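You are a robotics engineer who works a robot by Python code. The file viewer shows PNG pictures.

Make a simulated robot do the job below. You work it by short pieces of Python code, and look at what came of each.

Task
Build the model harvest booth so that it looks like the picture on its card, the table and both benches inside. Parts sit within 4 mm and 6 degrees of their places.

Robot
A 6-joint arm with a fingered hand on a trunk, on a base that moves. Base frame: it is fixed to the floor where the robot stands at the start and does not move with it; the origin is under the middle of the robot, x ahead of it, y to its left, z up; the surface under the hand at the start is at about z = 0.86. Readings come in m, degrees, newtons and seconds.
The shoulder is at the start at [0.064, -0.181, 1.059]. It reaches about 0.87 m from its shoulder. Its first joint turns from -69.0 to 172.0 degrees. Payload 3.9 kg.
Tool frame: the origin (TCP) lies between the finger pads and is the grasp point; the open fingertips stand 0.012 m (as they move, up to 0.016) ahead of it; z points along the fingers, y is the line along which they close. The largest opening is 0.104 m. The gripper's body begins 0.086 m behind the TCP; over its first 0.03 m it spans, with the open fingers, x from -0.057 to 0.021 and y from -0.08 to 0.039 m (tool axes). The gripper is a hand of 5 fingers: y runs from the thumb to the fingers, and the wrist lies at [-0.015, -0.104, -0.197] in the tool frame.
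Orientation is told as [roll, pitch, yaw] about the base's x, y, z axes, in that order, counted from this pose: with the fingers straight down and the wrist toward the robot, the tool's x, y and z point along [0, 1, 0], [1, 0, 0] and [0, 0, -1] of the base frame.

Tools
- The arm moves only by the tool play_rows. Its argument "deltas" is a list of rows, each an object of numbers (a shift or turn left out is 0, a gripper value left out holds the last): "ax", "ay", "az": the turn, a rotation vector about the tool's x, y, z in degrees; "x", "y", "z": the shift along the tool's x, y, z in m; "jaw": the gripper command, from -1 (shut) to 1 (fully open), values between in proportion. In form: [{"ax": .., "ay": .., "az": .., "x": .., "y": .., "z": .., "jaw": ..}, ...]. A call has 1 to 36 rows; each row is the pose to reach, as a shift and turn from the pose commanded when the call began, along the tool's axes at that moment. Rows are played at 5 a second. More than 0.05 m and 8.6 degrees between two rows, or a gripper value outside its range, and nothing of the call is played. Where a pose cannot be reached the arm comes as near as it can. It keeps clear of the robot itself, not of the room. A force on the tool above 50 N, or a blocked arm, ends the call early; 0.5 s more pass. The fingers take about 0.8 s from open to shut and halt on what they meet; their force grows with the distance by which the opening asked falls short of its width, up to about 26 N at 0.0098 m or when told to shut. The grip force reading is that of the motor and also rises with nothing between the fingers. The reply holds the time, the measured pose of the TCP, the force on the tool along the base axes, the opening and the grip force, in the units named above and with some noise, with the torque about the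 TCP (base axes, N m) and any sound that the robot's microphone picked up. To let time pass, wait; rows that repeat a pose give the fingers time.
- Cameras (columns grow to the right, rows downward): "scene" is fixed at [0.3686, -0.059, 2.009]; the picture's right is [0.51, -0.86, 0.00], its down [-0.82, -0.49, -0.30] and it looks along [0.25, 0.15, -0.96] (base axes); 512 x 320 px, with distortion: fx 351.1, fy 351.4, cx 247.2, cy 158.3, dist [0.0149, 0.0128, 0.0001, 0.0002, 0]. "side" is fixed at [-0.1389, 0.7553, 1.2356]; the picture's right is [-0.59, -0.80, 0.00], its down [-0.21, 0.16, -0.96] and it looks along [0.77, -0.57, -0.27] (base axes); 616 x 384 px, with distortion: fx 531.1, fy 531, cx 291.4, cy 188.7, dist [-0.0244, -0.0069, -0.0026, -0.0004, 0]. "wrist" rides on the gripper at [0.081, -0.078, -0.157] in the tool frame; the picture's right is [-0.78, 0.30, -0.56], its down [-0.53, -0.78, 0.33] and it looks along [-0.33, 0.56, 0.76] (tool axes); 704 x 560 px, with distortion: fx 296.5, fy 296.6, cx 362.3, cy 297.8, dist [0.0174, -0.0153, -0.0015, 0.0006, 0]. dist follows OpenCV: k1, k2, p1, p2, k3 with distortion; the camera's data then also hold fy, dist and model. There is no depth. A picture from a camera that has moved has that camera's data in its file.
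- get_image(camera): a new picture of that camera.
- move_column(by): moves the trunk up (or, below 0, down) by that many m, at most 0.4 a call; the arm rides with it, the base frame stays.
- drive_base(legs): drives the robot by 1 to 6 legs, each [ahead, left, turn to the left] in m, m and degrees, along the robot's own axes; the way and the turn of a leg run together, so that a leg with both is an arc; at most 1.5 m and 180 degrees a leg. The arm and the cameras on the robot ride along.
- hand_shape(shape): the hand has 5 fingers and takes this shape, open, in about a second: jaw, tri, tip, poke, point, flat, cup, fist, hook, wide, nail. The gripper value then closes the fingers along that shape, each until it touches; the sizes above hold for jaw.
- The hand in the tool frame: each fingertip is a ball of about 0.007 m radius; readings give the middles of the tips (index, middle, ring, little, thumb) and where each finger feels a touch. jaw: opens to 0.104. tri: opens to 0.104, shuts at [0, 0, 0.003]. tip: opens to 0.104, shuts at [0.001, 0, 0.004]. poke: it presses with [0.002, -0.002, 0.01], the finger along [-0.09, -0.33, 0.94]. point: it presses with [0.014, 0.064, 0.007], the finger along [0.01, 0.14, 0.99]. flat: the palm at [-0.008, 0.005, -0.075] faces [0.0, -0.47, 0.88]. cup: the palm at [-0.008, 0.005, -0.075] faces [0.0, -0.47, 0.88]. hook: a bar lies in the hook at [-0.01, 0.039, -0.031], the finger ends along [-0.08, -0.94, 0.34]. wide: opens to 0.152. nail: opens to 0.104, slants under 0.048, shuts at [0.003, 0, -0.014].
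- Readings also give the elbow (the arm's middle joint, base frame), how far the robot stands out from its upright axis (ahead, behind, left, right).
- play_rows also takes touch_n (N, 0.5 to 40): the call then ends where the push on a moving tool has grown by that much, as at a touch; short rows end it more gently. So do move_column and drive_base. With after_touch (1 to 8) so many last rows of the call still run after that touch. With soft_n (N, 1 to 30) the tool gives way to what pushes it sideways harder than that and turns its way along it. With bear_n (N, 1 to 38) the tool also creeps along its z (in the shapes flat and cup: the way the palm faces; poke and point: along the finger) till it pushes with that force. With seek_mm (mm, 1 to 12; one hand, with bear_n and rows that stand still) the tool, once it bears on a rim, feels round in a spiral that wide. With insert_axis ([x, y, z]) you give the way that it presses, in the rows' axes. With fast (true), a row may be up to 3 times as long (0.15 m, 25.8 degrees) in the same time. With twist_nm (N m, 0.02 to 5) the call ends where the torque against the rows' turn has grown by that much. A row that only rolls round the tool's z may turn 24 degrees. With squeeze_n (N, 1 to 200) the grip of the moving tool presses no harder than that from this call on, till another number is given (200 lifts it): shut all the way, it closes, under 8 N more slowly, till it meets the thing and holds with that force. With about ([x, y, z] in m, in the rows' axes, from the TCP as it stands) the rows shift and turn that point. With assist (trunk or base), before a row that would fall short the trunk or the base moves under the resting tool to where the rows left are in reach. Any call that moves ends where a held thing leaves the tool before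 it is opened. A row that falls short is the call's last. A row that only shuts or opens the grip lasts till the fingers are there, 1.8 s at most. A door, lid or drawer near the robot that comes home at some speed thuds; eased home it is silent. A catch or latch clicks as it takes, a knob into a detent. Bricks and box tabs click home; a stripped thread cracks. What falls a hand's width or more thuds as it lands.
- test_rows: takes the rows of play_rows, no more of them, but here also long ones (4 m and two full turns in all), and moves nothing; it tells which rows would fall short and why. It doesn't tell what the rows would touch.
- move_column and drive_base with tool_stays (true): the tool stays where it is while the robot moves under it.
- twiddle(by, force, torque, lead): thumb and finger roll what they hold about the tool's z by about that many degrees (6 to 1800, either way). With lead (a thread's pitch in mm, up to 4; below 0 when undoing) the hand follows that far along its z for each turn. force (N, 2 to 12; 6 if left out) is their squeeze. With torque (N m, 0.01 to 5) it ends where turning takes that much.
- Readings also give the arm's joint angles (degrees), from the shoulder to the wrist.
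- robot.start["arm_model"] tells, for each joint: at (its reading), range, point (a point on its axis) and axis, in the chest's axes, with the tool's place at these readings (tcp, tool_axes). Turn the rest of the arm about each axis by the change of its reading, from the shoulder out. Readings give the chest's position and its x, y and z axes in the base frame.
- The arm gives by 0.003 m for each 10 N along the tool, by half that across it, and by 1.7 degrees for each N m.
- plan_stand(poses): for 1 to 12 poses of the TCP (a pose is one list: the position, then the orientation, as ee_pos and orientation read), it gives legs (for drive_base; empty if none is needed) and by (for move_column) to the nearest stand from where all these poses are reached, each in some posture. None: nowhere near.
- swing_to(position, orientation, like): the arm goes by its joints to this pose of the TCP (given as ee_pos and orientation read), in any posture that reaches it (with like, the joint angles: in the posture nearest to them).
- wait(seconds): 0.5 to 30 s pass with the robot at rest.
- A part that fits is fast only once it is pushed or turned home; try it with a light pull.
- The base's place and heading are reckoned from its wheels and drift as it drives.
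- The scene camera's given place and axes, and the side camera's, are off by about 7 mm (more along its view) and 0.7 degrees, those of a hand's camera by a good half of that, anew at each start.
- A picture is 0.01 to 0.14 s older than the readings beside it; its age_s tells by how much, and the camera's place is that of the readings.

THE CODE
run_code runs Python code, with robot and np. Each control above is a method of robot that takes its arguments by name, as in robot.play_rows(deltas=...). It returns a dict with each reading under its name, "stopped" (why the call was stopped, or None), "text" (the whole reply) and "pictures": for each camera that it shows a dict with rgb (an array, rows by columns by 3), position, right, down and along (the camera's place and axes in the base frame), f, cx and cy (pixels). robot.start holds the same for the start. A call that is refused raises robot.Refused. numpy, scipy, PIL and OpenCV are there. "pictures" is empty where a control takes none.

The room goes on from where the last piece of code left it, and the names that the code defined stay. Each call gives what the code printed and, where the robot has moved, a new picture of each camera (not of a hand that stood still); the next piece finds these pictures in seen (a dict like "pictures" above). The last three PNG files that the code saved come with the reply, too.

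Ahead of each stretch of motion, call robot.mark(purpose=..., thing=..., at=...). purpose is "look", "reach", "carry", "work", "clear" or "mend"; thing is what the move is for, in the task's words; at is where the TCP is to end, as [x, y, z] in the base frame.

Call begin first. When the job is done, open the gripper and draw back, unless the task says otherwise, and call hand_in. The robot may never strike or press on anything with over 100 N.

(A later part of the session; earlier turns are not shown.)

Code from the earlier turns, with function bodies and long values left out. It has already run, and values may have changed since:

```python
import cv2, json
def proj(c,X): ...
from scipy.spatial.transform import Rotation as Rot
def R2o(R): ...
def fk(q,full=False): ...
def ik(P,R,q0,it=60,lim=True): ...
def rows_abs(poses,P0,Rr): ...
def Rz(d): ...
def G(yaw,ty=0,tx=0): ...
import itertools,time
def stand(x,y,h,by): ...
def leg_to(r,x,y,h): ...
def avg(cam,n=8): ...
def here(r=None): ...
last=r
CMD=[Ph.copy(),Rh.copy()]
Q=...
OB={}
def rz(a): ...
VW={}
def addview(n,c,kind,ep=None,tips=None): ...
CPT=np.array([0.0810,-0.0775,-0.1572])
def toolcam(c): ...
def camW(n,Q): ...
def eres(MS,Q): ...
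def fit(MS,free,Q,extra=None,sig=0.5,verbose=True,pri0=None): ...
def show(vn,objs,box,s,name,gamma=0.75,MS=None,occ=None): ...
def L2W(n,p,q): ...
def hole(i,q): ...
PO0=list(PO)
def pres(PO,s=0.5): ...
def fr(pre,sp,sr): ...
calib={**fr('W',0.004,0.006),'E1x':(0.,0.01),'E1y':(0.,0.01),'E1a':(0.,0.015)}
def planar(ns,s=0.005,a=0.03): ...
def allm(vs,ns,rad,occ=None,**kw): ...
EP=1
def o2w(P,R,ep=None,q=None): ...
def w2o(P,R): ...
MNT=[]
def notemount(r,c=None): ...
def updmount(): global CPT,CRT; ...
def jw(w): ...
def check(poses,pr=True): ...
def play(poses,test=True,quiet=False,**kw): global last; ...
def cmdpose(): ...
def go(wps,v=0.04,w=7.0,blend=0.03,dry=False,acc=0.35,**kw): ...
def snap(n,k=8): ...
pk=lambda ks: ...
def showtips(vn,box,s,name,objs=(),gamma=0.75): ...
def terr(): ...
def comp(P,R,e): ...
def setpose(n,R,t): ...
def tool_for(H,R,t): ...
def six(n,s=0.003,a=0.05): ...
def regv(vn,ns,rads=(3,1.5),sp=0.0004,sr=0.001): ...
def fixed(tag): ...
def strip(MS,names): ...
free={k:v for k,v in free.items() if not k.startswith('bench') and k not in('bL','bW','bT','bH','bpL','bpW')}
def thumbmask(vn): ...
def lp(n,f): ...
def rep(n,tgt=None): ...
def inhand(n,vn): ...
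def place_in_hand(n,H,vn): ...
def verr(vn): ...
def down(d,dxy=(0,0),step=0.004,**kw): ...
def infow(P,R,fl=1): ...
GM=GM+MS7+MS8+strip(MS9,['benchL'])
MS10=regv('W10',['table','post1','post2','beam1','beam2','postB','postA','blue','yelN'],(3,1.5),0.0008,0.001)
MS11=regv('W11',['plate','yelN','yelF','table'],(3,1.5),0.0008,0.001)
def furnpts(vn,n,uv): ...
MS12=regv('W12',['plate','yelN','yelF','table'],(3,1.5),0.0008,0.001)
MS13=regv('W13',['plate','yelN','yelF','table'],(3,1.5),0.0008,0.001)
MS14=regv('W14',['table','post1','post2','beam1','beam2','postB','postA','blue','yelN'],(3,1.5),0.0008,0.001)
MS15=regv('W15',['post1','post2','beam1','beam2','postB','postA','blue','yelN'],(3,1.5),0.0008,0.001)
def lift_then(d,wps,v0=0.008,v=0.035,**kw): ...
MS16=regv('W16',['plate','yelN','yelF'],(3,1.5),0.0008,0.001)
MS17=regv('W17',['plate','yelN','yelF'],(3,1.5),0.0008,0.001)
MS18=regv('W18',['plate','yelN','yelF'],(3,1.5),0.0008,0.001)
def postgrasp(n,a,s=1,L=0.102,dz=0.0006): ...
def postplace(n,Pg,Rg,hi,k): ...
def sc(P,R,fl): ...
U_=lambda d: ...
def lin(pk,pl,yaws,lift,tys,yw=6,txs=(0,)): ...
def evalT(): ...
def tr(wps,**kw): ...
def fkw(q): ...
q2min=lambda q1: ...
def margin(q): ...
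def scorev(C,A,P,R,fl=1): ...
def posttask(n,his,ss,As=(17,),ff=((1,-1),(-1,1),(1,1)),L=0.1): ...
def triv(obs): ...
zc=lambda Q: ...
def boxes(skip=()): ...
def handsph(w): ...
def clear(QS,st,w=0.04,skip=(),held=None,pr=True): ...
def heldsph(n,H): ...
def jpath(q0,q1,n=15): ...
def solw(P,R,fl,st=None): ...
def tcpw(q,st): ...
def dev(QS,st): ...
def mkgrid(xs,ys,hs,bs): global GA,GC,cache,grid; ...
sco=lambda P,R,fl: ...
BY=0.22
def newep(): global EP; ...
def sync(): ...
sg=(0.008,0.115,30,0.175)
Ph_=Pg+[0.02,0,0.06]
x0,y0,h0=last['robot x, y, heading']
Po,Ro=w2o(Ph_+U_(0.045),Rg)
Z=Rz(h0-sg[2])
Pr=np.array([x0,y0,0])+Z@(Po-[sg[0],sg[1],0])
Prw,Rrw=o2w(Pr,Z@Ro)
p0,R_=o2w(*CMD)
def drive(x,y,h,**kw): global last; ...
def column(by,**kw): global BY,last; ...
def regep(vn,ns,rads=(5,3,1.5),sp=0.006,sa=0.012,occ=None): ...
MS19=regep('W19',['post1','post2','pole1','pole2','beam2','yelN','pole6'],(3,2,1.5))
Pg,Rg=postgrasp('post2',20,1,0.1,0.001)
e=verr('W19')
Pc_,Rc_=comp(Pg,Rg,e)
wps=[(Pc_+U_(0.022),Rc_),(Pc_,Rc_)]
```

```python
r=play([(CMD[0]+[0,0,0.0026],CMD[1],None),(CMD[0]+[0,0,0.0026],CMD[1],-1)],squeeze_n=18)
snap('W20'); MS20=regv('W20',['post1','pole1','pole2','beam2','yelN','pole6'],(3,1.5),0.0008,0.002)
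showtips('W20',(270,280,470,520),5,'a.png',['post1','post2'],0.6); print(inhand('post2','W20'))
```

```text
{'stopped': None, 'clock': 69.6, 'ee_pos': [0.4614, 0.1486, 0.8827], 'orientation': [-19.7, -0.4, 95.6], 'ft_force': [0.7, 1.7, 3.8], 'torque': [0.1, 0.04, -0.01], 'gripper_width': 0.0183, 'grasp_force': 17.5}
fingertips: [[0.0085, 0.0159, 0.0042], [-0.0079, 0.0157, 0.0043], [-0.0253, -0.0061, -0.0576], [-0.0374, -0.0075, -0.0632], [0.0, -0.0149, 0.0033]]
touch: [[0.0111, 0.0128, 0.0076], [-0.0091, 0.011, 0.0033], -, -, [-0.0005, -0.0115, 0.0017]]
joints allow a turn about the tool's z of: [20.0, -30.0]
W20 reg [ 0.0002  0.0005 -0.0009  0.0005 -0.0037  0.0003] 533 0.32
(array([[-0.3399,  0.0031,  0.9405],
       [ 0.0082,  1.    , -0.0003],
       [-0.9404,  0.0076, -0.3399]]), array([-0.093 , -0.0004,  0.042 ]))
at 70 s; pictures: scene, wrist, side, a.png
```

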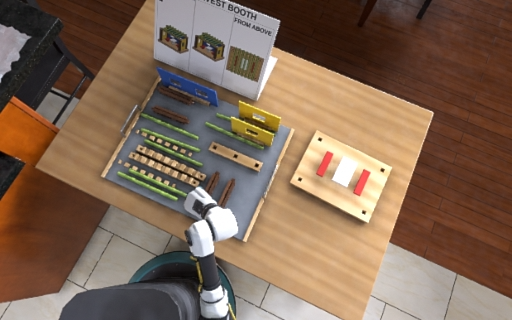

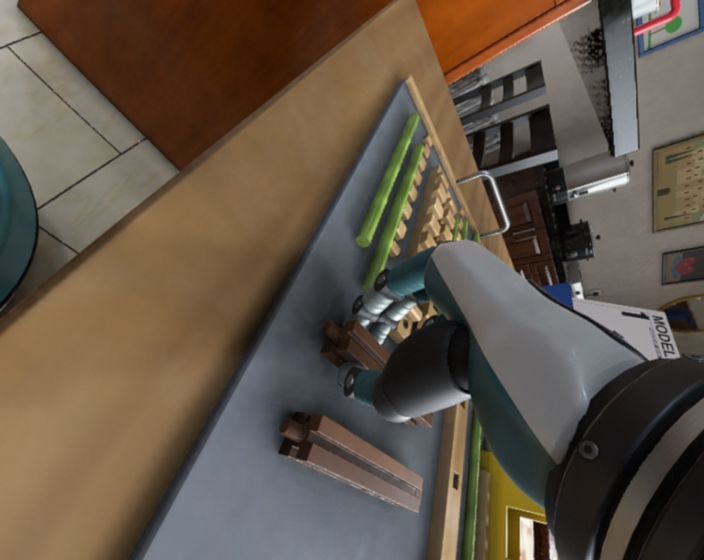

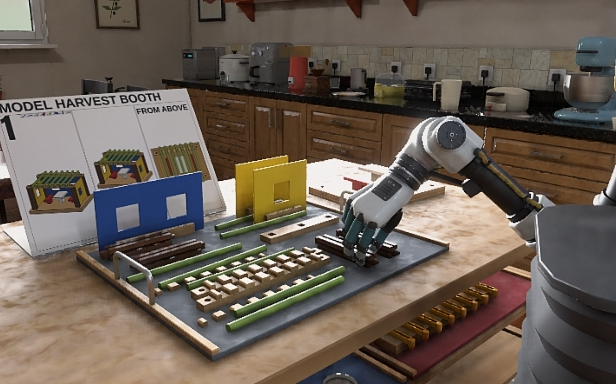

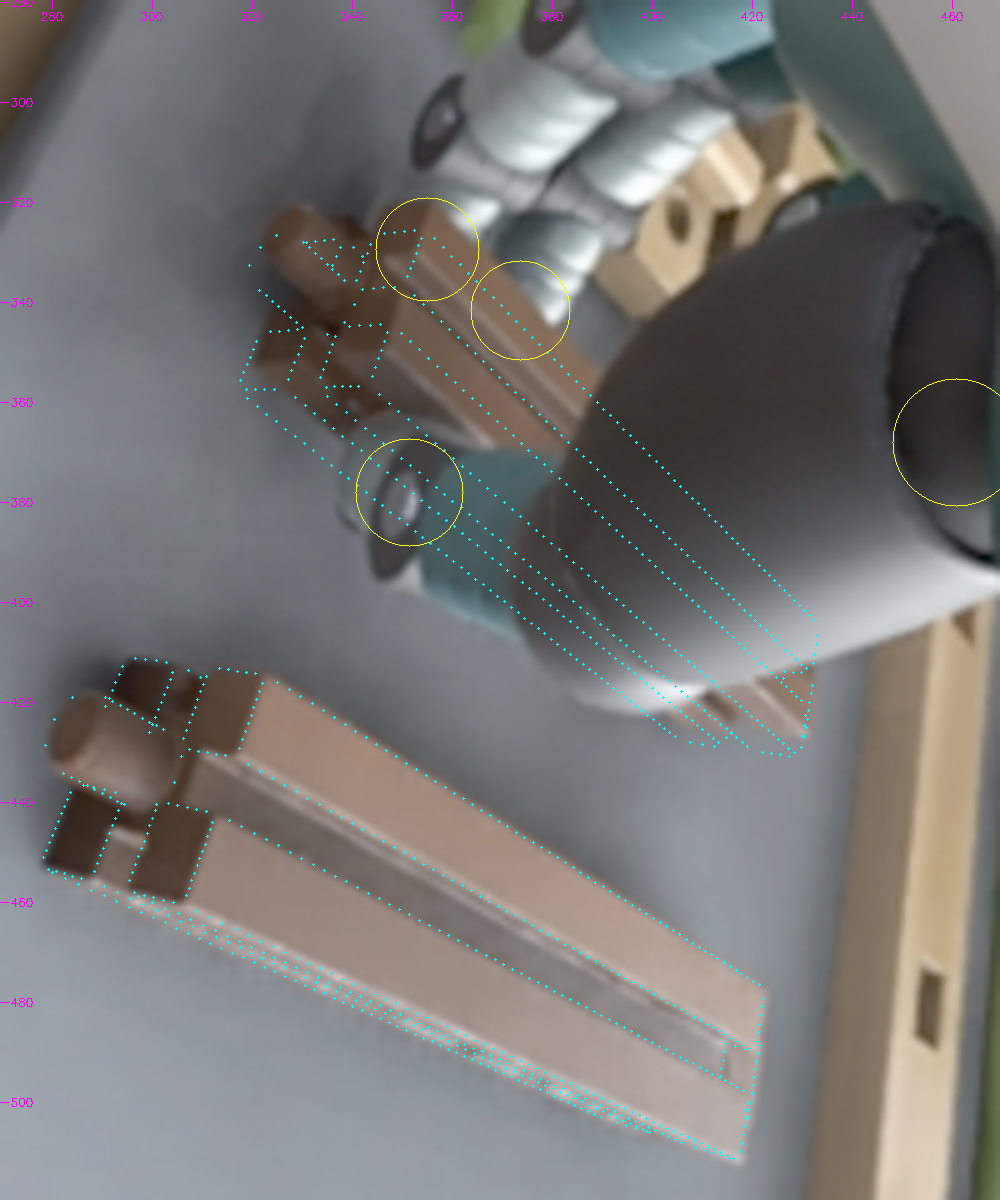

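```python
def qnow():
    c,A=here(); q,n=ik(A.T@(CMD[0]-c),A.T@CMD[1],np.array(last['joint angles'],float),lim=False); return q
def jplan(QW,v=0.04,w=7.5,acc=0.3,jaws=None,dqmax=14,blend=0.5):
    # smooth path through joint waypoints (corners rounded), timed by the tool's speed
    QW=np.array(QW); n=len(QW); D=[];TT=[]
    cur=QW[0]; tc=0
    for i in range(1,n):
        if i<n-1:
            l0=np.abs(QW[i]-QW[i-1]).max(); l1=np.abs(QW[i+1]-QW[i]).max(); b=blend*min(l0,l1)*1.0
            f0,f1=min(0.5,b/l0),min(0.5,2*b/l1); a=QW[i]+(QW[i-1]-QW[i])*f0; c_=QW[i]+(QW[i+1]-QW[i])*f1
            for t in np.linspace(0,1,30,endpoint=False): D.append(cur+(a-cur)*t); TT.append(tc+(i-f0-tc)*t)
            for t in np.linspace(0,1,20,endpoint=False): D.append((1-t)**2*a+2*t*(1-t)*QW[i]+t*t*c_); TT.append(i-f0+(f0+f1)*t)
            cur=c_; tc=i+f1
        else:
            for t in np.linspace(0,1,31): D.append(cur+(QW[i]-cur)*t); TT.append(tc+(i-tc)*t)
    D=np.array(D); F=[fkw(q) for q in D]
    S=np.r_[0,np.cumsum([max(np.linalg.norm(F[i+1][0]-F[i][0])/v,np.degrees(Rot.from_matrix(F[i][1].T@F[i+1][1]).magnitude())/w,np.abs(D[i+1]-D[i]).max()/dqmax,1e-9) for i in range(len(D)-1)])]
    for m in range(1,300):
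        sp=np.minimum(1,acc*np.minimum(np.arange(1,m+1),np.arange(m,0,-1)))
        if sp.sum()>=S[-1]: break
    ss=np.cumsum(sp)/sp.sum()*S[-1]; QS=[np.array([np.interp(s,S,D[:,k]) for k in range(7)]) for s in ss]
    J=[None]*m if jaws is None else [float(np.interp(np.interp(s,S,TT),np.arange(n),jaws)) for s in ss]
    return QS,[(*fkw(q),j) for q,j in zip(QS,J)]
def tst(ps_):
    t=robot.test_rows(deltas=rows_abs(ps_[:36],*CMD)); print(len(ps_),t['text'].split('\n')[0])
HP=inhand('post2','W20'); n='post2'
Pp,Rp=tool_for(HP,rz(Q['plate.a']+np.pi),hole(2,Q)); p0,R_=o2w(*CMD); print(Pp,R2o(Rp))
QW=[qnow(),solw(p0+[0.003,0,0.03],R_,1),solw(p0+[0.04,-0.03,0.10],R_,1),solw(Pp+[-0.03,0,0.11],Rp,1),solw(Pp+U_(0.04),Rp,1)]
print(np.round(QW,0))
QS,ps_=jplan(QW); check(ps_); print(dev(QS,here())); clear(QS[2:],here(),0.022,(n,),heldsph(n,HP)); tst(ps_)
for q in QS[::3]: print(tcpw(q,here())[0].round(2),(tcpw(q,here())[1]@HP[0][:,2]).round(2))
```

```text
[ 0.8491 -0.3051  0.9783] [ 70.1303   0.0187 -88.4994]
[[  1.  12.   0. 130.  36. -92. -55.]
 [  5.  14.   0. 133.  38. -96. -51.]
 [ 11.  36.   0. 134.  57. -91. -37.]
 [ 19.  55.   0.  69. -14. -54. 149.]
 [ 30.  46.   0.  47. -31. -39. 155.]]
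rows 34 margin 11 slack 0.031 elbow z 0.924 max dq 11 err 0.0000 end q [ 30.  46.   0.  47. -31. -39. 155.]
dev 0.07 sink 0.000 top 1.08
  clear {'thumb': (0.034, 'handleR', 12), 'fing': (0.037, 'handleR', 12), 'held': (-0.018, 'table', 21)}
34 would fall short: row 31, 32, 33, 34 (row 31: joint 6 at its end (1 is at the shoulder); short by 0.024 m and 311.0 degrees; another posture of the arm reaches the last pose; with assist the robot looks for a place from which the rows are in reach)
[0.46 0.15 0.89] [-0.99 -0.11  0.  ]
[0.5  0.12 0.97] [-1.   -0.03  0.03]
[0.55 0.09 0.97] [-0.94  0.32  0.15]
[0.59 0.07 0.97] [-0.74  0.62  0.26]
[0.63 0.03 0.96] [-0.46  0.81  0.36]
[ 0.67 -0.    0.97] [-0.15  0.88  0.46]
[ 0.71 -0.05  0.98] [0.13 0.81 0.57]
[ 0.75 -0.1   0.99] [0.31 0.64 0.7 ]
[ 0.78 -0.16  1.01] [0.36 0.41 0.84]
[ 0.81 -0.23  1.05] [0.25 0.19 0.95]
[ 0.82 -0.3   1.08] [0.02 0.01 1.  ]
[ 0.85 -0.31  1.02] [-0.  0.  1.]
at 70 s; pictures: scene, wrist, side
```

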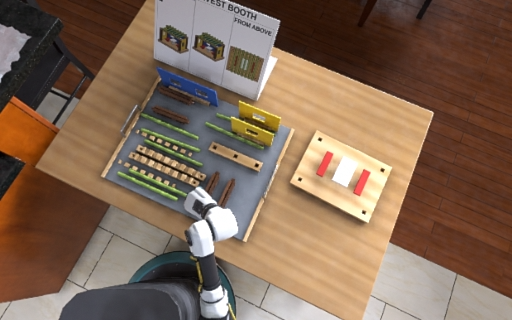

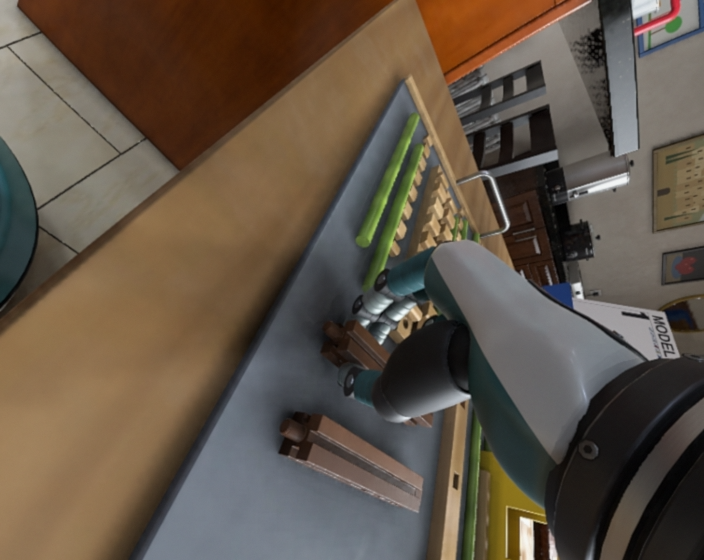

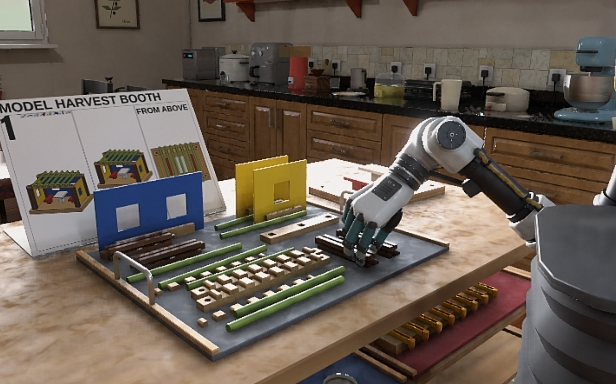

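```python
def rows_abs(poses,P0,Rr):
    rows=[]; prev=np.zeros(3)
    for (P,R,*j) in poses:
        d=Rr.T@(np.asarray(P)-P0); a=np.degrees(Rot.from_matrix(Rr.T@R).as_rotvec()); nn=np.linalg.norm(a)
        if nn>90:
            b=a*(nn-360)/nn
            if np.linalg.norm(b-prev)<np.linalg.norm(a-prev): a=b
        prev=a; row=dict(x=float(d[0]),y=float(d[1]),z=float(d[2]),ax=float(a[0]),ay=float(a[1]),az=float(a[2]))
        if j and j[0] is not None: row['jaw']=float(j[0])
        rows.append(row)
    return rows
def raised(q,d):
    P,R=fkw(q); c,A=here(); return ik(A.T@(P+d-c),A.T@R,q,lim=False)[0]
qm=raised((QW[2]+QW[3])/2,np.array([-0.02,-0.04,0.11]))
QW2=QW[:3]+[qm]+QW[3:]; print(qm.round(0))
QS,ps_=jplan(QW2,w=7.3); check(ps_); clear(QS[2:],here(),0.022,(n,),heldsph(n,HP)); tst(ps_)
rr=rows_abs(ps_,*CMD); A_=np.array([[r[k] for k in('ax','ay','az')] for r in rr]); print(np.linalg.norm(np.diff(A_,axis=0),axis=1).round(1))
for q in QS[::3]: print(tcpw(q,here())[0].round(2),(tcpw(q,here())[1]@HP[0][:,2]).round(2))
```

```text
[ -8.  95.   0. 112.  51. -53.  87.]
rows 35 margin 11 slack 0.031 elbow z 0.924 max dq 10 err 0.0000 end q [ 30.  46.   0.  47. -31. -39. 155.]
  clear {'held': (0.004, 'handleR', 6)}
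35 would fall short: row 25, 26, 27, 28 (row 25: the arm can't take that pose from this posture; short by 0.026 m and 7.0 degrees; another posture of the arm reaches the last pose; with assist the robot looks for a place from which the rows are in reach)
[0.2 0.5 4.8 7.1 7.1 7.1 7.1 7.1 7.1 7.1 7.1 7.2 7.2 7.2 7.2 7.3 7.4 7.5 7.6 7.6 7.7 7.8 7.8 7.9 7.9 8.  8.  8.1 8.2 8.4 8.6 2.2 1.1 0.9]
[0.46 0.15 0.89] [-0.99 -0.11  0.  ]
[0.5  0.12 0.97] [-1.   -0.04  0.03]
[0.53 0.07 0.97] [-0.94  0.3   0.17]
[0.56 0.03 0.97] [-0.75  0.6   0.26]
[ 0.59 -0.01  0.99] [-0.48  0.81  0.33]
[ 0.63 -0.04  1.02] [-0.18  0.89  0.41]
[ 0.68 -0.07  1.06] [0.06 0.84 0.54]
[ 0.74 -0.12  1.1 ] [0.19 0.69 0.7 ]
[ 0.78 -0.18  1.13] [0.22 0.49 0.84]
[ 0.81 -0.24  1.13] [0.17 0.27 0.95]
[ 0.82 -0.3   1.11] [0.06 0.07 1.  ]
[ 0.85 -0.31  1.03] [-0.01  0.    1.  ]
at 70 s; pictures: scene, wrist, side
```

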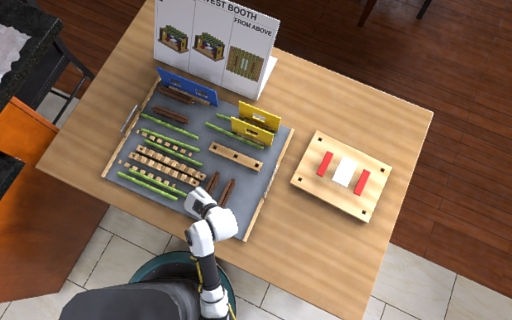

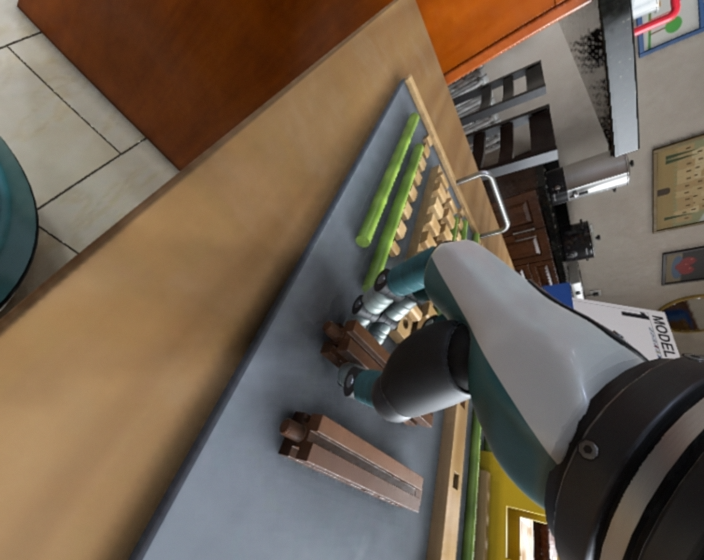

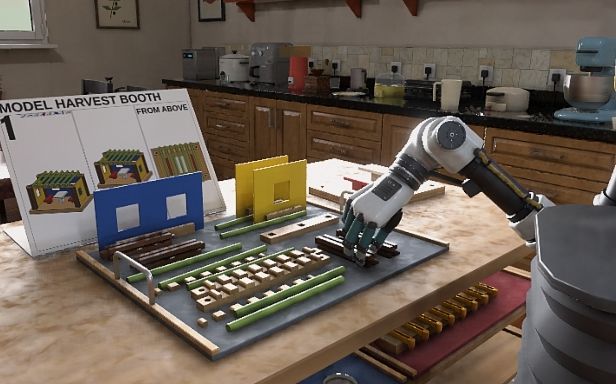

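```python
def optmid(qa_,qb_,st,w,skip,held,need=0.04,it=60,seed=0):
    rs=np.random.RandomState(seed); m0=(qa_+qb_)/2
    def curve(m): return [(1-t)**2*qa_+2*t*(1-t)*(2*m-m0)+t*t*qb_ for t in np.linspace(0,1,13)]
    def cost(m):
        QS=curve(m); cl=clear(QS[1:-1],st,w,skip,held,False); c=min(v[0] for v in cl.values()); mg=min(min(margin(q),78-q[1],q[3]-38) for q in QS[1:-1])
        Pp=np.array([fk(q)[0] for q in QS]); return np.linalg.norm(np.diff(Pp,axis=0),axis=1).sum()+30*max(0,need-c)+0.1*max(0,7-mg)+0.001*np.abs(m-m0).sum(),c,mg
    m=m0.copy(); b=cost(m)
    for i in range(it):
        d=rs.randn(7)*(8 if i<it*.6 else 3); d[2]=0; c=cost(m+d)
        if c[0]<b[0]: m,b=m+d,c
    print('  mid',m.round(0),np.round(b,3)); return curve(m)
qa_=solw(p0+[0.02,-0.01,0.085],R_,1); qb_=solw(Pp+[-0.015,0,0.095],Rp,1)
CV=optmid(qa_,qb_,here(),0.022,(n,),heldsph(n,HP),it=120)
QW2=[qnow(),solw(p0+[0.002,0,0.03],R_,1)]+CV[::3]+[solw(Pp+U_(0.04),Rp,1)]
QS,ps_=jplan(QW2,w=7.0); check(ps_); clear(QS[2:],here(),0.022,(n,),heldsph(n,HP)); tst(ps_)
rr=rows_abs(ps_,*CMD); A_=np.array([[r[k] for k in('ax','ay','az')] for r in rr]); print(np.linalg.norm(np.diff(A_,axis=0),axis=1).round(1))
for q in QS[::3]: print(tcpw(q,here())[0].round(2),(tcpw(q,here())[1]@HP[0][:,2]).round(2))
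```

```text
mid [ 24.  40.   0. 109.   9. -98.  30.] [ 0.658  0.044 10.887]
rows 36 margin 10 slack 0.031 elbow z 0.924 max dq 9 err 0.0000 end q [ 30.  46.   0.  47. -31. -39. 155.]
  clear {'held': (0.023, 'plate', 33)}
36 every row is in reach
[0.1 0.7 6.8 7.  7.  7.  7.  7.  7.  7.  7.  7.  7.  7.1 7.1 7.1 7.2 7.2 7.3 7.3 7.4 7.6 7.7 7.8 8.  8.2 8.4 8.7 8.9 9.2 9.4 9.7 7.  0.3 0.6]
[0.46 0.15 0.89] [-0.99 -0.11  0.  ]
[0.5  0.13 0.96] [-1.    0.02  0.02]
[0.54 0.07 0.98] [-0.93  0.37  0.04]
[0.58 0.03 0.99] [-0.74  0.67  0.03]
[ 0.61 -0.01  1.01] [-0.46  0.89  0.05]
[ 0.65 -0.05  1.02] [-0.14  0.98  0.11]
[ 0.69 -0.08  1.03] [0.16 0.96 0.23]
[ 0.72 -0.12  1.04] [0.37 0.84 0.4 ]
[ 0.76 -0.16  1.05] [0.46 0.65 0.6 ]
[ 0.79 -0.21  1.06] [0.41 0.43 0.81]
[ 0.82 -0.26  1.07] [0.22 0.2  0.95]
[ 0.84 -0.31  1.05] [-0.01  0.    1.  ]
at 70 s; pictures: scene, wrist, side
```

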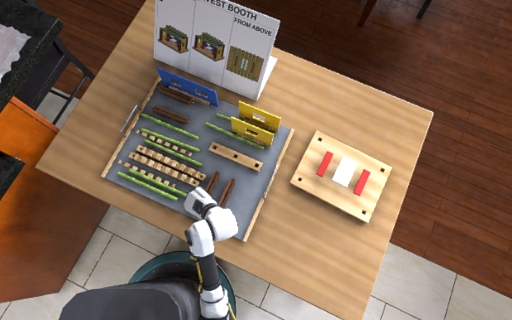

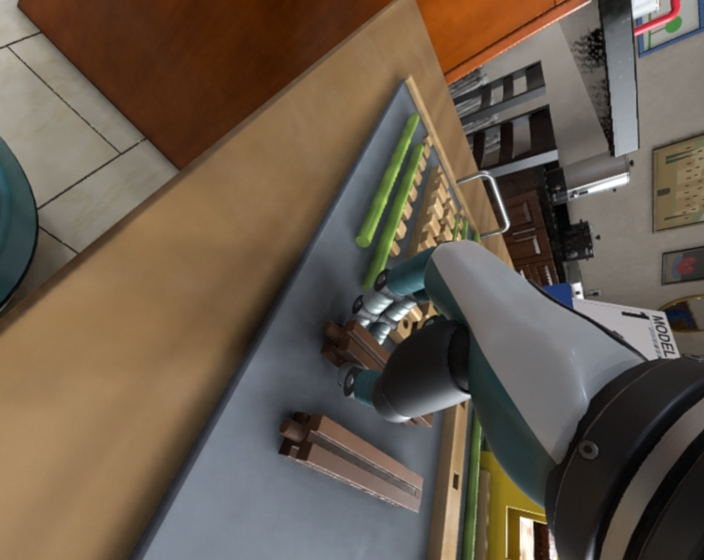

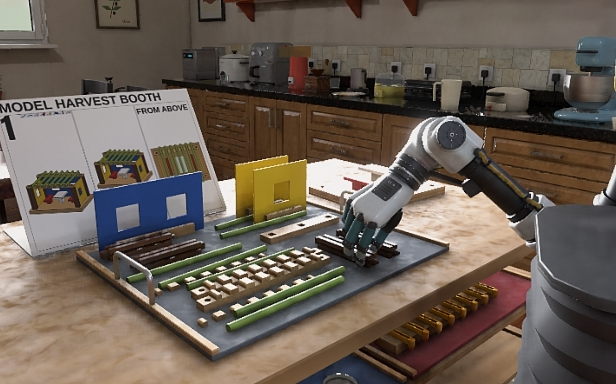

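```python
robot.mark(purpose="carry",thing="post",at=w2o(Pp,Rp)[0].tolist())
r=go([(p0+[0.002,0,0.03],R_),(p0+[0.02,-0.01,0.085],R_)],v=0.02)
snap('W21'); fixed('21'); VW['W21']['mask']=thumbmask('W21'); place_in_hand(n,HP,'W21')
MS21=regv('W21',['post1','pole1','pole2','beam2','yelN','pole6'],(3,1.5),0.0008,0.002); place_in_hand(n,HP,'W21')
showtips('W21',(300,300,470,450),7,'a.png',[n],0.55); show('D21',[n],(290,170,420,240),9,'b.png',0.6); show('S21',[n],(180,160,250,230),12,'c.png')
```

```text
rows 7 margin 9 slack 0.316 elbow z 0.923 max dq 3 err 0.0000 end q [ 11.  24.   0. 135.  48. -98. -41.]
{'stopped': None, 'clock': 71.5, 'ee_pos': [0.4802, 0.1371, 0.9669], 'orientation': [-19.5, -0.1, 95.5], 'ft_force': [-0.4, -0.3, -0.4], 'torque': [-0.02, 0.02, 0.02], 'gripper_width': 0.0156, 'grasp_force': 12.9}
fingertips: [[0.0081, 0.0153, 0.0048], [-0.0077, 0.0158, 0.004], [-0.0251, -0.0051, -0.0648], [-0.0373, -0.0052, -0.0699], [-0.0001, -0.0157, 0.0033]]
touch: [[0.0091, 0.0109, 0.0043], [-0.0097, 0.0112, 0.004], -, -, [0.0001, -0.0109, 0.0021]]
joints allow a turn about the tool's z of: [40.0, -20.0]
W21 reg [-0.0006  0.0004 -0.0012 -0.001  -0.0055 -0.0007] 671 0.3
at 71 s; pictures: scene, wrist, side, a.png, b.png, c.png
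```

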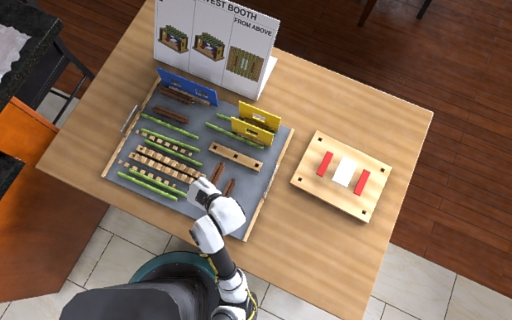

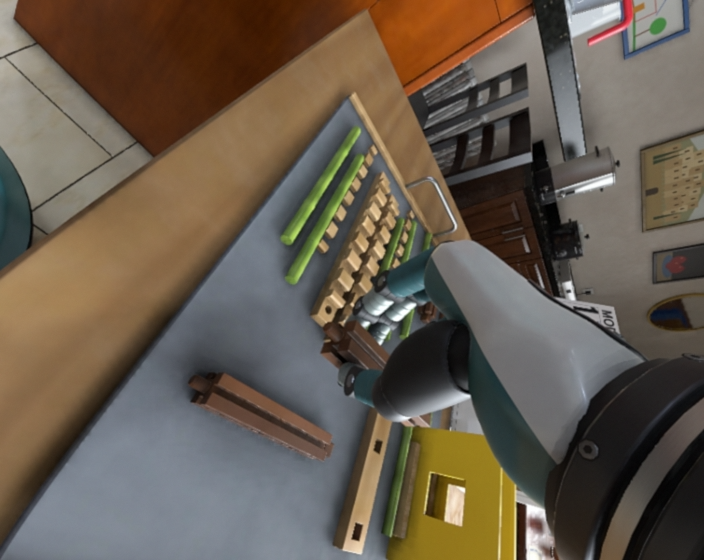

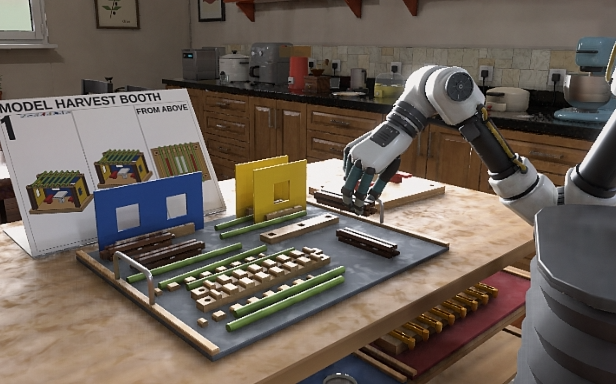

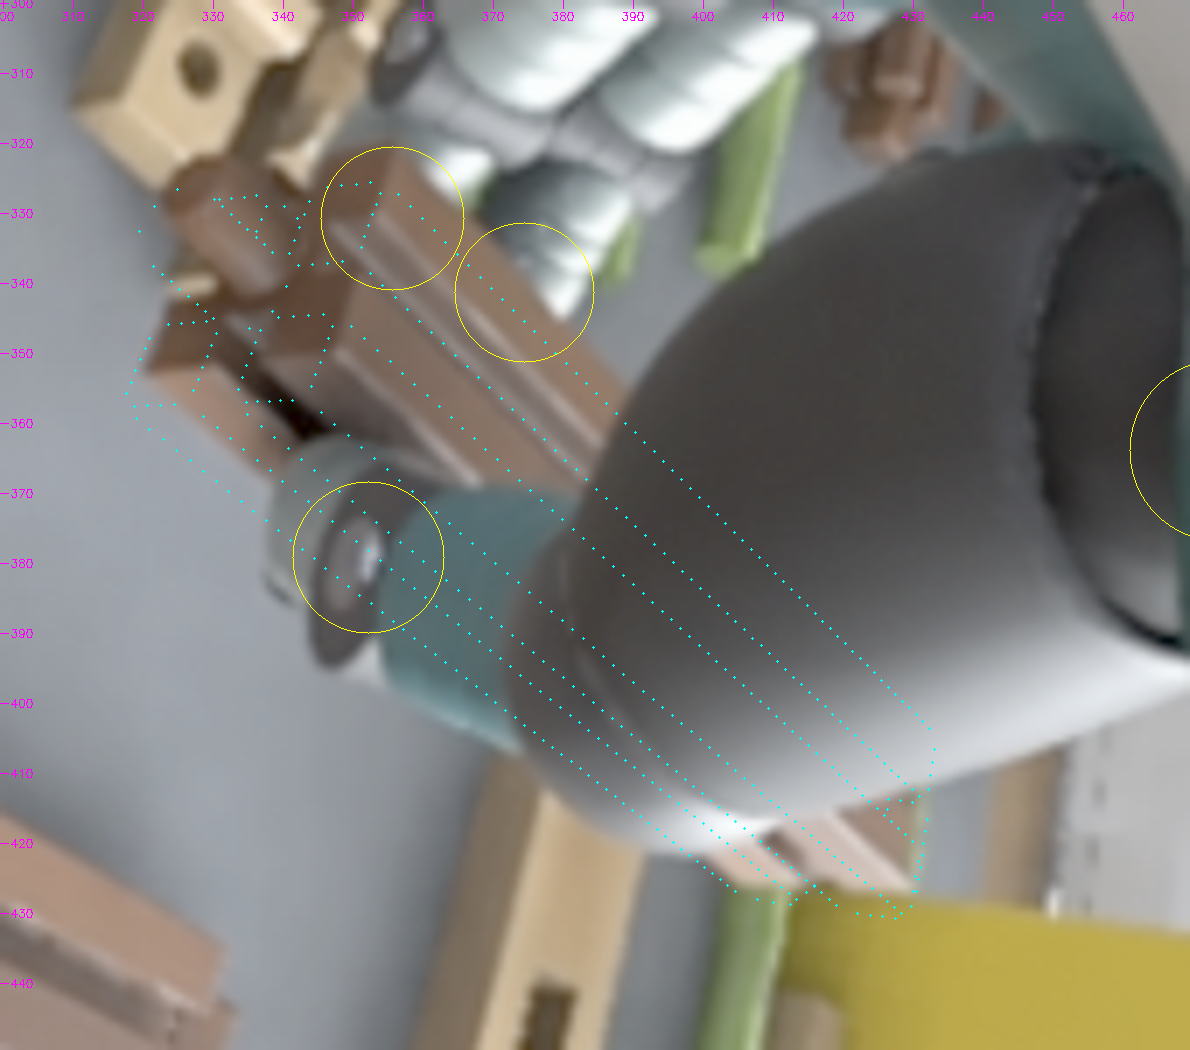

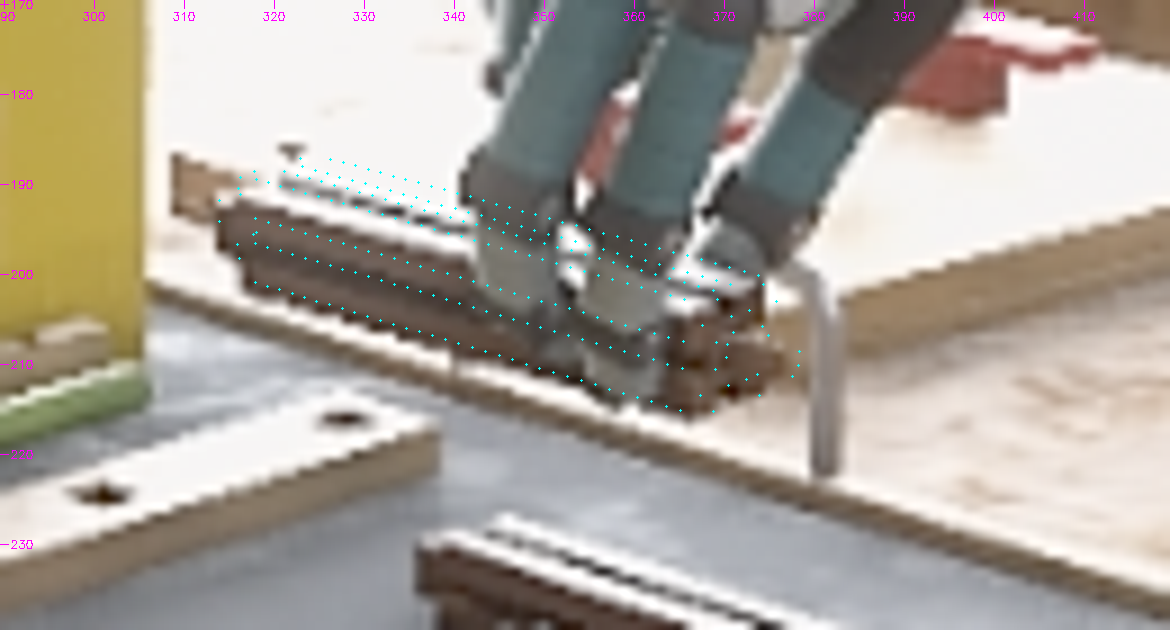

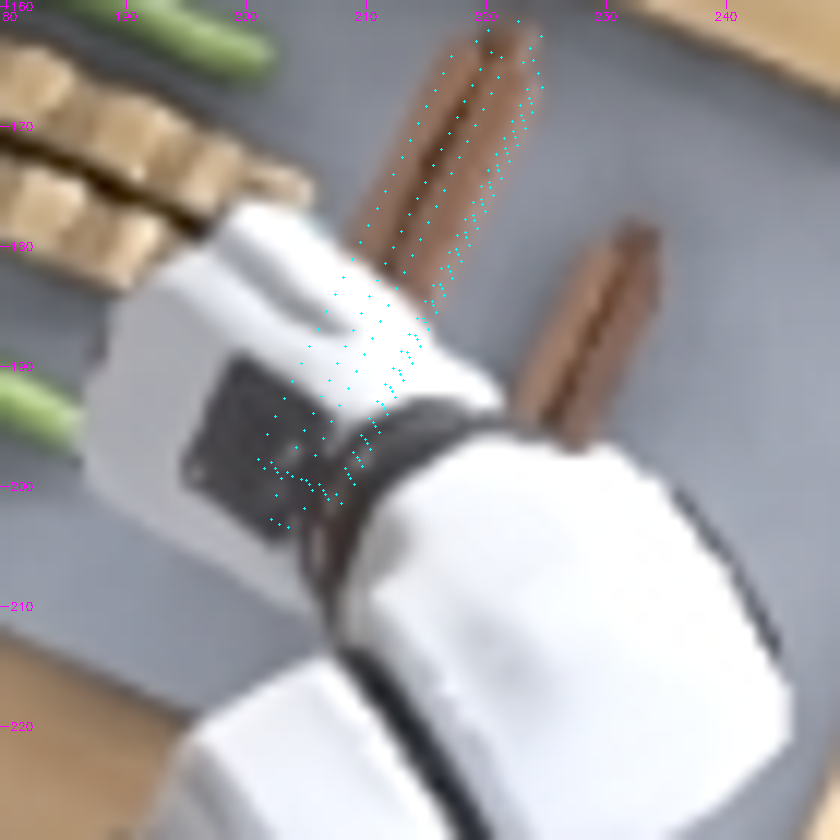

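```python
MOVED={'benchR','benchL','table','post2'}
GM=strip(GM+MS10+MS11+MS12+MS13+MS14+MS15+MS16+MS17+MS18+MS19+MS20+MS21,MOVED|{'yelF'})
def thin(MS,k=120):
    out=[]
    for m in MS:
        n_=len(m['U']); i=np.linspace(0,n_-1,min(n_,k)).astype(int); out.append(dict(v=m['v'],o=m['o'],S=m['S'][i],U=m['U'][i],N=m['N'][i],w=m['w'][i]))
    return out
GM=thin(GM); VS=sorted({m['v'] for m in GM if m['v'][0]=='W'},key=lambda s:int(s[1:]))
free={k:v for k,v in free.items() if k.split('.')[0] not in MOVED|{'yelF'} and k not in('tL','tW','tH','tT','tpL','tpW')}
free.update({'E2x':(0.,.01),'E2y':(0.,.01),'E2a':(0.,.015),**planar(['pole1','pole2','pole6'])})
for v in VS: free.update(fr(v+':',0.0006,0.0012))
t=time.time(); sd=fit(GM,free,Q,pres(PO0,0.3)); print(time.time()-t)
pk(list(calib)+['E2x','E2y','E2a','zt','zp','plate.x','plate.y','plate.a']); print(np.array([sd[k] for k in calib]))
for v in VS: print(v,np.array([Q['%s:%d'%(v,i)] for i in range(6)]),np.median(np.abs(np.concatenate(eres([m for m in GM if m['v']==v],Q)))).round(2))
print(len(MNT),CPT,np.std([m[0] for m in MNT],0))
```

```text
n 10557 med|e| 0.186 extra rms 0.49
16.82426643371582
{'W0': -0.0009, 'W1': -0.0008, 'W2': -0.0002, 'W3': 0.0016, 'W4': 0.0057, 'W5': 0.0059, 'E1x': 0.0017, 'E1y': 0.007, 'E1a': 0.0125, 'E2x': 0.0003, 'E2y': 0.0079, 'E2a': 0.0111, 'zt': 0.8665, 'zp': 0.8781, 'plate.x': 0.7733, 'plate.y': -0.193, 'plate.a': 0.0339}
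[0.0009 0.0008 0.0012 0.0007 0.0004 0.0006 0.0011 0.0011 0.001 ]
W0 [-0.0002 -0.      0.0004 -0.0003 -0.0002  0.0003] 0.13
W1 [ 0.0002  0.      0.     -0.0005 -0.0005  0.    ] 0.21
W2 [-0.0002  0.0001  0.0004  0.0009  0.0007  0.0014] 0.3
W3 [ 0.0002 -0.0004  0.0006  0.0008  0.0001  0.0002] 0.19
W4 [-0.0001  0.0001 -0.0004  0.0018 -0.0007  0.0009] 0.2
W5 [-0.0014  0.0002  0.0007  0.0019  0.0005  0.0006] 0.18
W6 [-0.0007  0.0003  0.0003 -0.0008  0.0014  0.0003] 0.18
W7 [ 0.0004  0.0001  0.0003 -0.0003  0.0005 -0.0012] 0.13
W8 [-0.0004  0.0001 -0.0004 -0.0017  0.0006 -0.0008] 0.16
W9 [-0.     -0.0003 -0.0003 -0.0007  0.0005 -0.0003] 0.19
W10 [-0.0004  0.0003  0.001  -0.      0.0005  0.0002] 0.2
W11 [ 0.0001 -0.0001  0.0006  0.0011  0.0006  0.0001] 0.09
W12 [ 0.0002  0.0001 -0.0003  0.0004  0.0008 -0.0025] 0.09
W13 [ 0.0006  0.0006  0.0005  0.0012 -0.0005  0.0001] 0.11
W14 [-0.0001 -0.0001 -0.0007 -0.0007  0.0004 -0.0008] 0.18
W15 [ 0.0005 -0.0004 -0.0008 -0.0002  0.0019  0.0001] 0.16
W16 [ 0.      0.     -0.0007  0.0003  0.0001 -0.0004] 0.11
W17 [ 0.0007 -0.0009  0.0003  0.0013 -0.0001 -0.0003] 0.09
W18 [ 0.0005  0.0002 -0.0011  0.     -0.0005  0.001 ] 0.11
W19 [ 0.     -0.0002  0.     -0.0024 -0.0023  0.0001] 0.21
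W20 [ 0.0001  0.0003 -0.0003 -0.0004 -0.0021  0.0002] 0.31
W21 [-0.0002  0.     -0.0002 -0.0015 -0.0023 -0.0002] 0.23
4 [ 0.0813 -0.0773 -0.1572] [0.0006 0.0004 0.0003]
at 71 s; pictures: none, as the robot has not moved
```

```python
MNT.clear()
for v in VW:
    if VW[v]['kind']=='W': notemount(VW[v]['c'].get('read',robot.start),VW[v]['c'])
updmount(); print(len(MNT),CPT,np.std([m[0] for m in MNT],0))
def snap(n,k=8):
    c=avg('wrist',k); c['read']=last; addview(n,c,'W',EP,last['fingertips']); notemount(last,c); return c
for nn,hi in(('benchR',6),('benchL',4),('table',5)): setpose(nn,rz(Q['plate.a']),hole(hi,Q))
def thumbmask(vn):
    tips=np.array(VW[vn]['tips']); c=VW[vn]['c']; m=np.zeros(c['rgb'].shape[:2],np.uint8); U=proj(toolcam(c),tips); u=U[4]; s=np.clip((u[1]-378)/25,-0.4,1.5)
    cv2.fillPoly(m,[np.array([(420,255),(442,234),(478,234),(562,290),(647,348),(704,348),(704,560),(550,560),(540,512),(495,468),(464,408),(430,312)])],1)
    cv2.fillPoly(m,[np.array([(u[0]-17,u[1]+2),(u[0]-14,u[1]-13),(u[0]-3,u[1]-19),(u[0]+15,u[1]-13),(379,366+15*s),(393,344),(410,327),(432,317),(470,317),(470,403),(432,414+10*s),(402,425+14*s),(385,423+14*s),(370,411+16*s),(u[0]-8,u[1]+19)]).astype(np.int32)],1)
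    return m
def postpts(vn,n,L):
    # L: (sx,sy,top?,uv) outer corners of the body
    return [(vn,lp(n,lambda q,sx=sx,sy=sy,tp=tp:(sx*q['sW'],sy*q['sW'],2*q['sL']*tp)),np.array(uv)) for sx,sy,tp,uv in L]
VW['W21']['mask']=thumbmask('W21')
place_in_hand(n,HP,'W21')
for sx in(1,-1):
    for sy in(1,-1):
        print(sx,sy,[proj(camW('W21',Q),L2W(n,(sx*Q['sW'],sy*Q['sW'],2*Q['sL']*tp),Q)).round(1) for tp in(1,0)])
```

```text
22 [ 0.0801 -0.0777 -0.1572] [0.0009 0.0009 0.0011]
1 1 [array([351.2, 323.9]), array([430.7, 403.4])]
1 -1 [array([339.9, 355. ]), array([426.6, 429.7])]
-1 1 [array([326. , 326.9]), array([408.1, 401.7])]
-1 -1 [array([313.7, 356. ]), array([403.1, 426.6])]
at 71 s; pictures: none, as the robot has not moved
```

```python
CPT=np.array([0.0807,-0.0777,-0.1572])
def updmount(): pass
def fitheld(n,vn,tag=None,PB=None,rads=(2.5,1.5,1.2),wf=0.5,s=0.003,a=0.05,only=None,extra={},fx='SD'):
    for rad in rads:
        M_=allm([vn],[n],rad,step=2,only=only)
        if tag:
            F=allm([k+tag for k in fx],[n],1.2,step=2,silonly=True)
            for m in F: m['w']*=wf
            M_+=F
        sd=fit(M_,{**six(n,s,a),**extra},Q,pres(PB,0.6) if PB else None,verbose=False)
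    E=eres(M_,Q); print(' '.join('%s:%d/%.2f'%(m['v'],len(e),np.median(np.abs(e))) for m,e in zip(M_,E)),'sd',np.array(list(sd.values()))[:6]); rep(n); return inhand(n,vn)
PB=postpts('W21',n,[(1,1,1,(355.5,320)),(-1,-1,1,(319.8,352.5)),(1,-1,0,(430.5,427)),(-1,-1,0,(406,426.5))])
fit([],six(n,0.003,0.03),Q,pres(PB,0.5)); rep(n)
HP=fitheld(n,'W21','21',PB); print(HP)
showtips('W21',(300,300,470,450),7,'a.png',[n],0.55); show('D21',[n],(290,170,420,240),9,'b.png',0.6); show('S21',[n],(195,155,245,205),14,'c.png')
```

```text
n 0 med|e| None extra rms 0.72
post2 [0.5835 0.1554 0.9598] [-88.95 -86.25  94.09]
W21:151/0.26 S21:67/0.54 D21:105/0.30 sd [0.0002 0.0001 0.0002 0.0016 0.0068 0.0018]
post2 [0.583  0.1553 0.959 ] [-82.1  -83.23  87.39]
(array([[-0.3492,  0.0247,  0.9367],
       [ 0.1144,  0.9933,  0.0164],
       [-0.93  ,  0.1129, -0.3497]]), array([-0.0943,  0.0016,  0.0424]))
at 71 s; pictures: a.png, b.png, c.png
```

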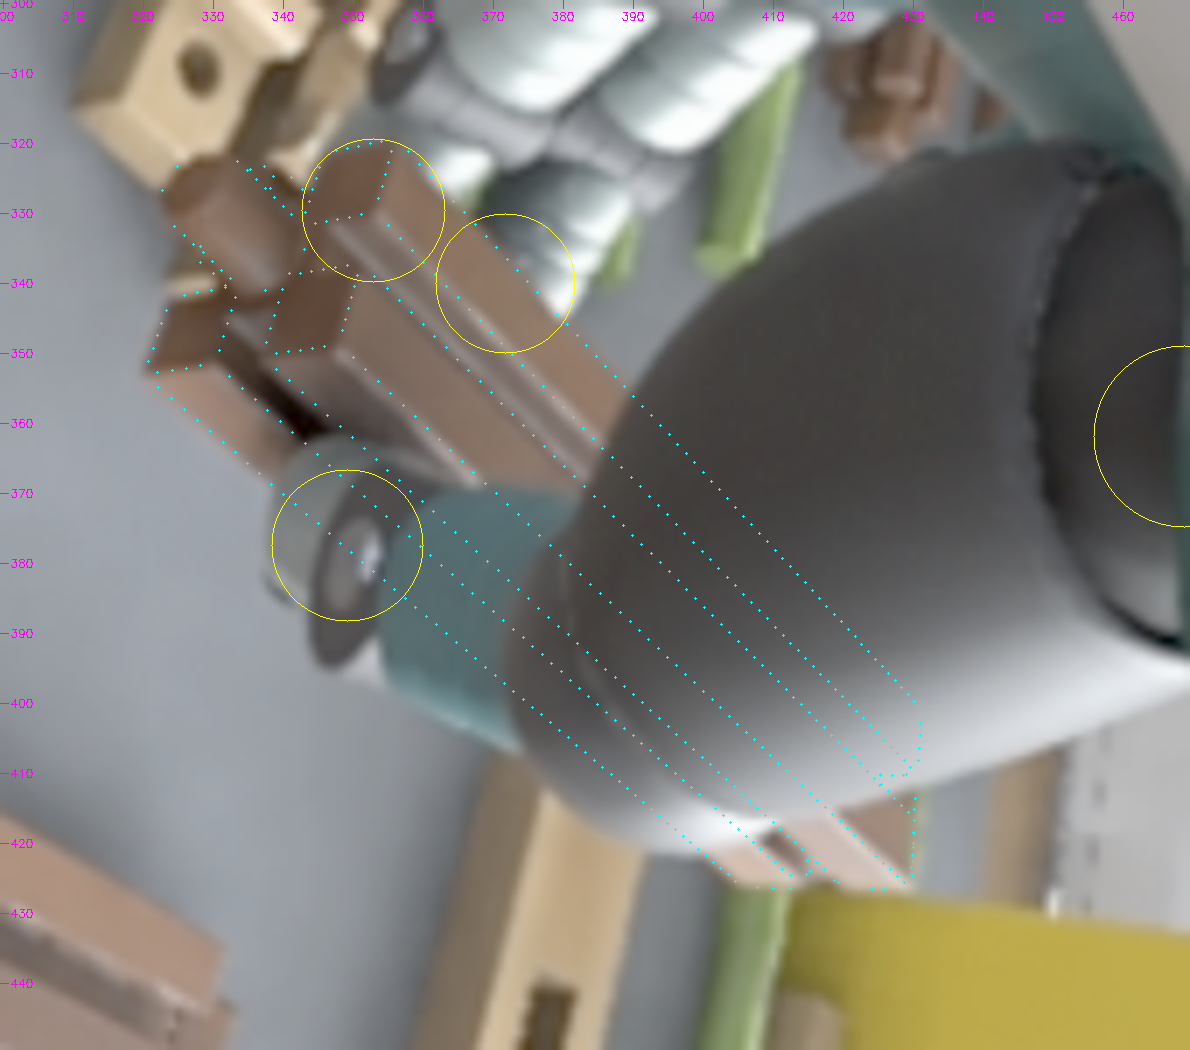

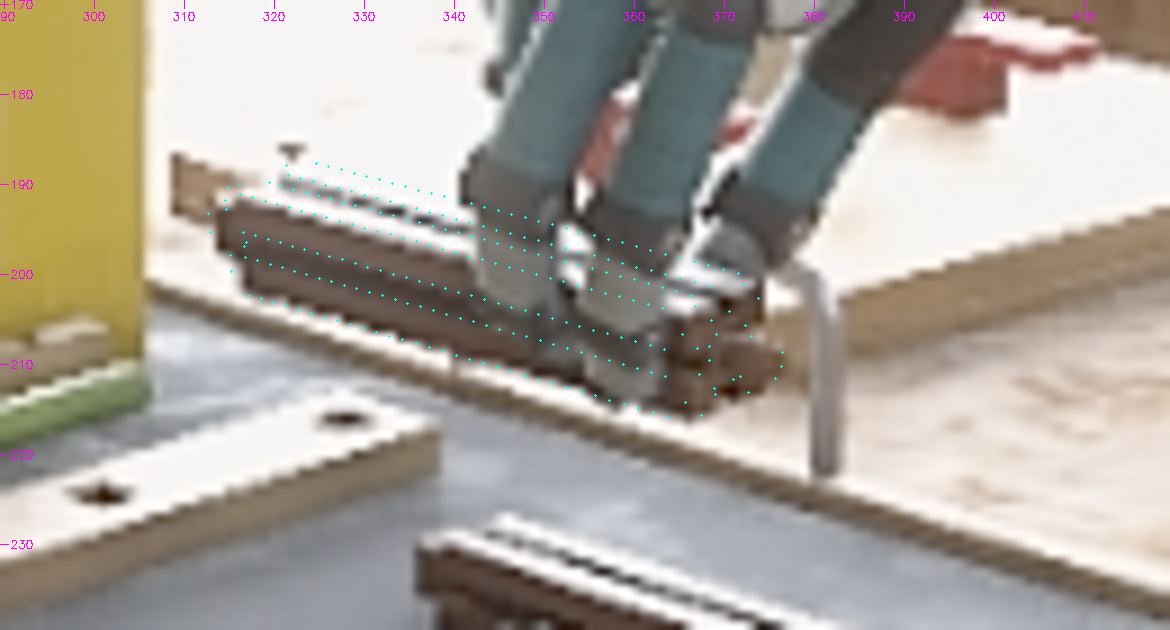

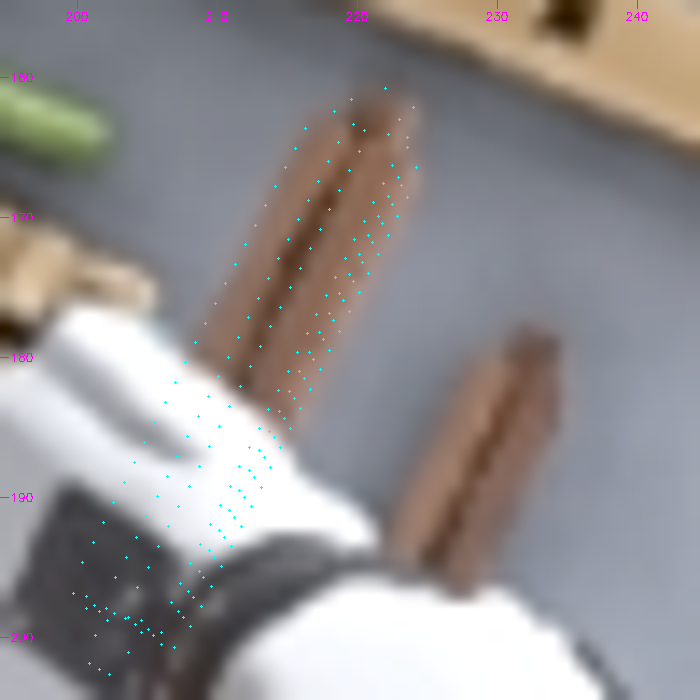

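```python
Pp,Rp=tool_for(HP,rz(Q['plate.a']+np.pi),hole(2,Q)); print(Pp,R2o(Rp),infow(Pp,Rp))
def play_split(ps_,**kw):
    # one call if the rows allow it, else two
    rr=rows_abs(ps_,*CMD); A_=np.array([[0,0,0]]+[[r[k] for k in('ax','ay','az')] for r in rr]); d=np.linalg.norm(np.diff(A_,axis=0),axis=1)
    if len(ps_)<=36:
        try: return play(ps_,**kw)
        except robot.Refused as e: print('refused',e)
    h=len(ps_)//2; r=play(ps_[:h],quiet=True,**kw)
    return r if r['stopped'] else play(ps_[h:],**kw)
qa_=qnow(); qb_=solw(Pp+[-0.015,0,0.095],Rp,1)
CV=optmid(qa_,qb_,here(),0.022,(n,),heldsph(n,HP),it=120)
QS,ps_=jplan(CV[::3]+[solw(Pp+U_(0.03),Rp,1)],w=7.0); m_=check(ps_); cl=clear(QS[1:],here(),0.022,(n,),heldsph(n,HP)); tst(ps_)
assert m_[0]>4 and m_[1]>0.012 and min(v[0] for v in cl.values())>0.01
r=play_split(ps_)
snap('W22'); fixed('22'); VW['W22']['mask']=thumbmask('W22'); place_in_hand(n,HP,'W22')
show('W22',['plate','table','benchR','benchL',n],(100,200,560,560),3,'a.png',0.7); show('D22',[n,'plate'],(350,100,430,190),10,'b.png',0.6)
```

```text
[ 0.8507 -0.3013  0.9813] [ 69.5293  -0.9415 -94.6259] q [ 36.  41.   0.  35. -45. -41. 165.] m 7 slack 0.015 elbow [ 0.36 -0.14  1.06]
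  mid [ 32.  41.   0.  96.  12. -98.  24.] [ 0.653  0.041 11.519]
rows 36 margin 10 slack 0.024 elbow z 0.952 max dq 9 err 0.0000 end q [ 35.  42.   0.  42. -39. -45. 158.]
  clear {'held': (0.013, 'plate', 34)}
36 every row is in reach
{'stopped': None, 'clock': 79.9, 'ee_pos': [0.8465, -0.3105, 1.0123], 'orientation': [69.6, -1.0, -95.5], 'ft_force': [-0.2, -0.3, 0.1], 'torque': [-0.02, 0.03, -0.03], 'gripper_width': 0.0181, 'grasp_force': 12.8}
fingertips: [[0.0098, 0.0165, 0.0044], [-0.0086, 0.0154, 0.0026], [-0.0252, -0.0038, -0.0645], [-0.0371, -0.0045, -0.0713], [-0.0001, -0.0157, 0.0033]]
touch: [[0.0087, 0.011, 0.0045], [-0.0091, 0.0122, 0.0028], -, -, [0.0002, -0.0113, 0.0022]]
joints allow a turn about the tool's z of: [80.0, -30.0]
at 80 s; pictures: scene, wrist, side, a.png, b.png
```

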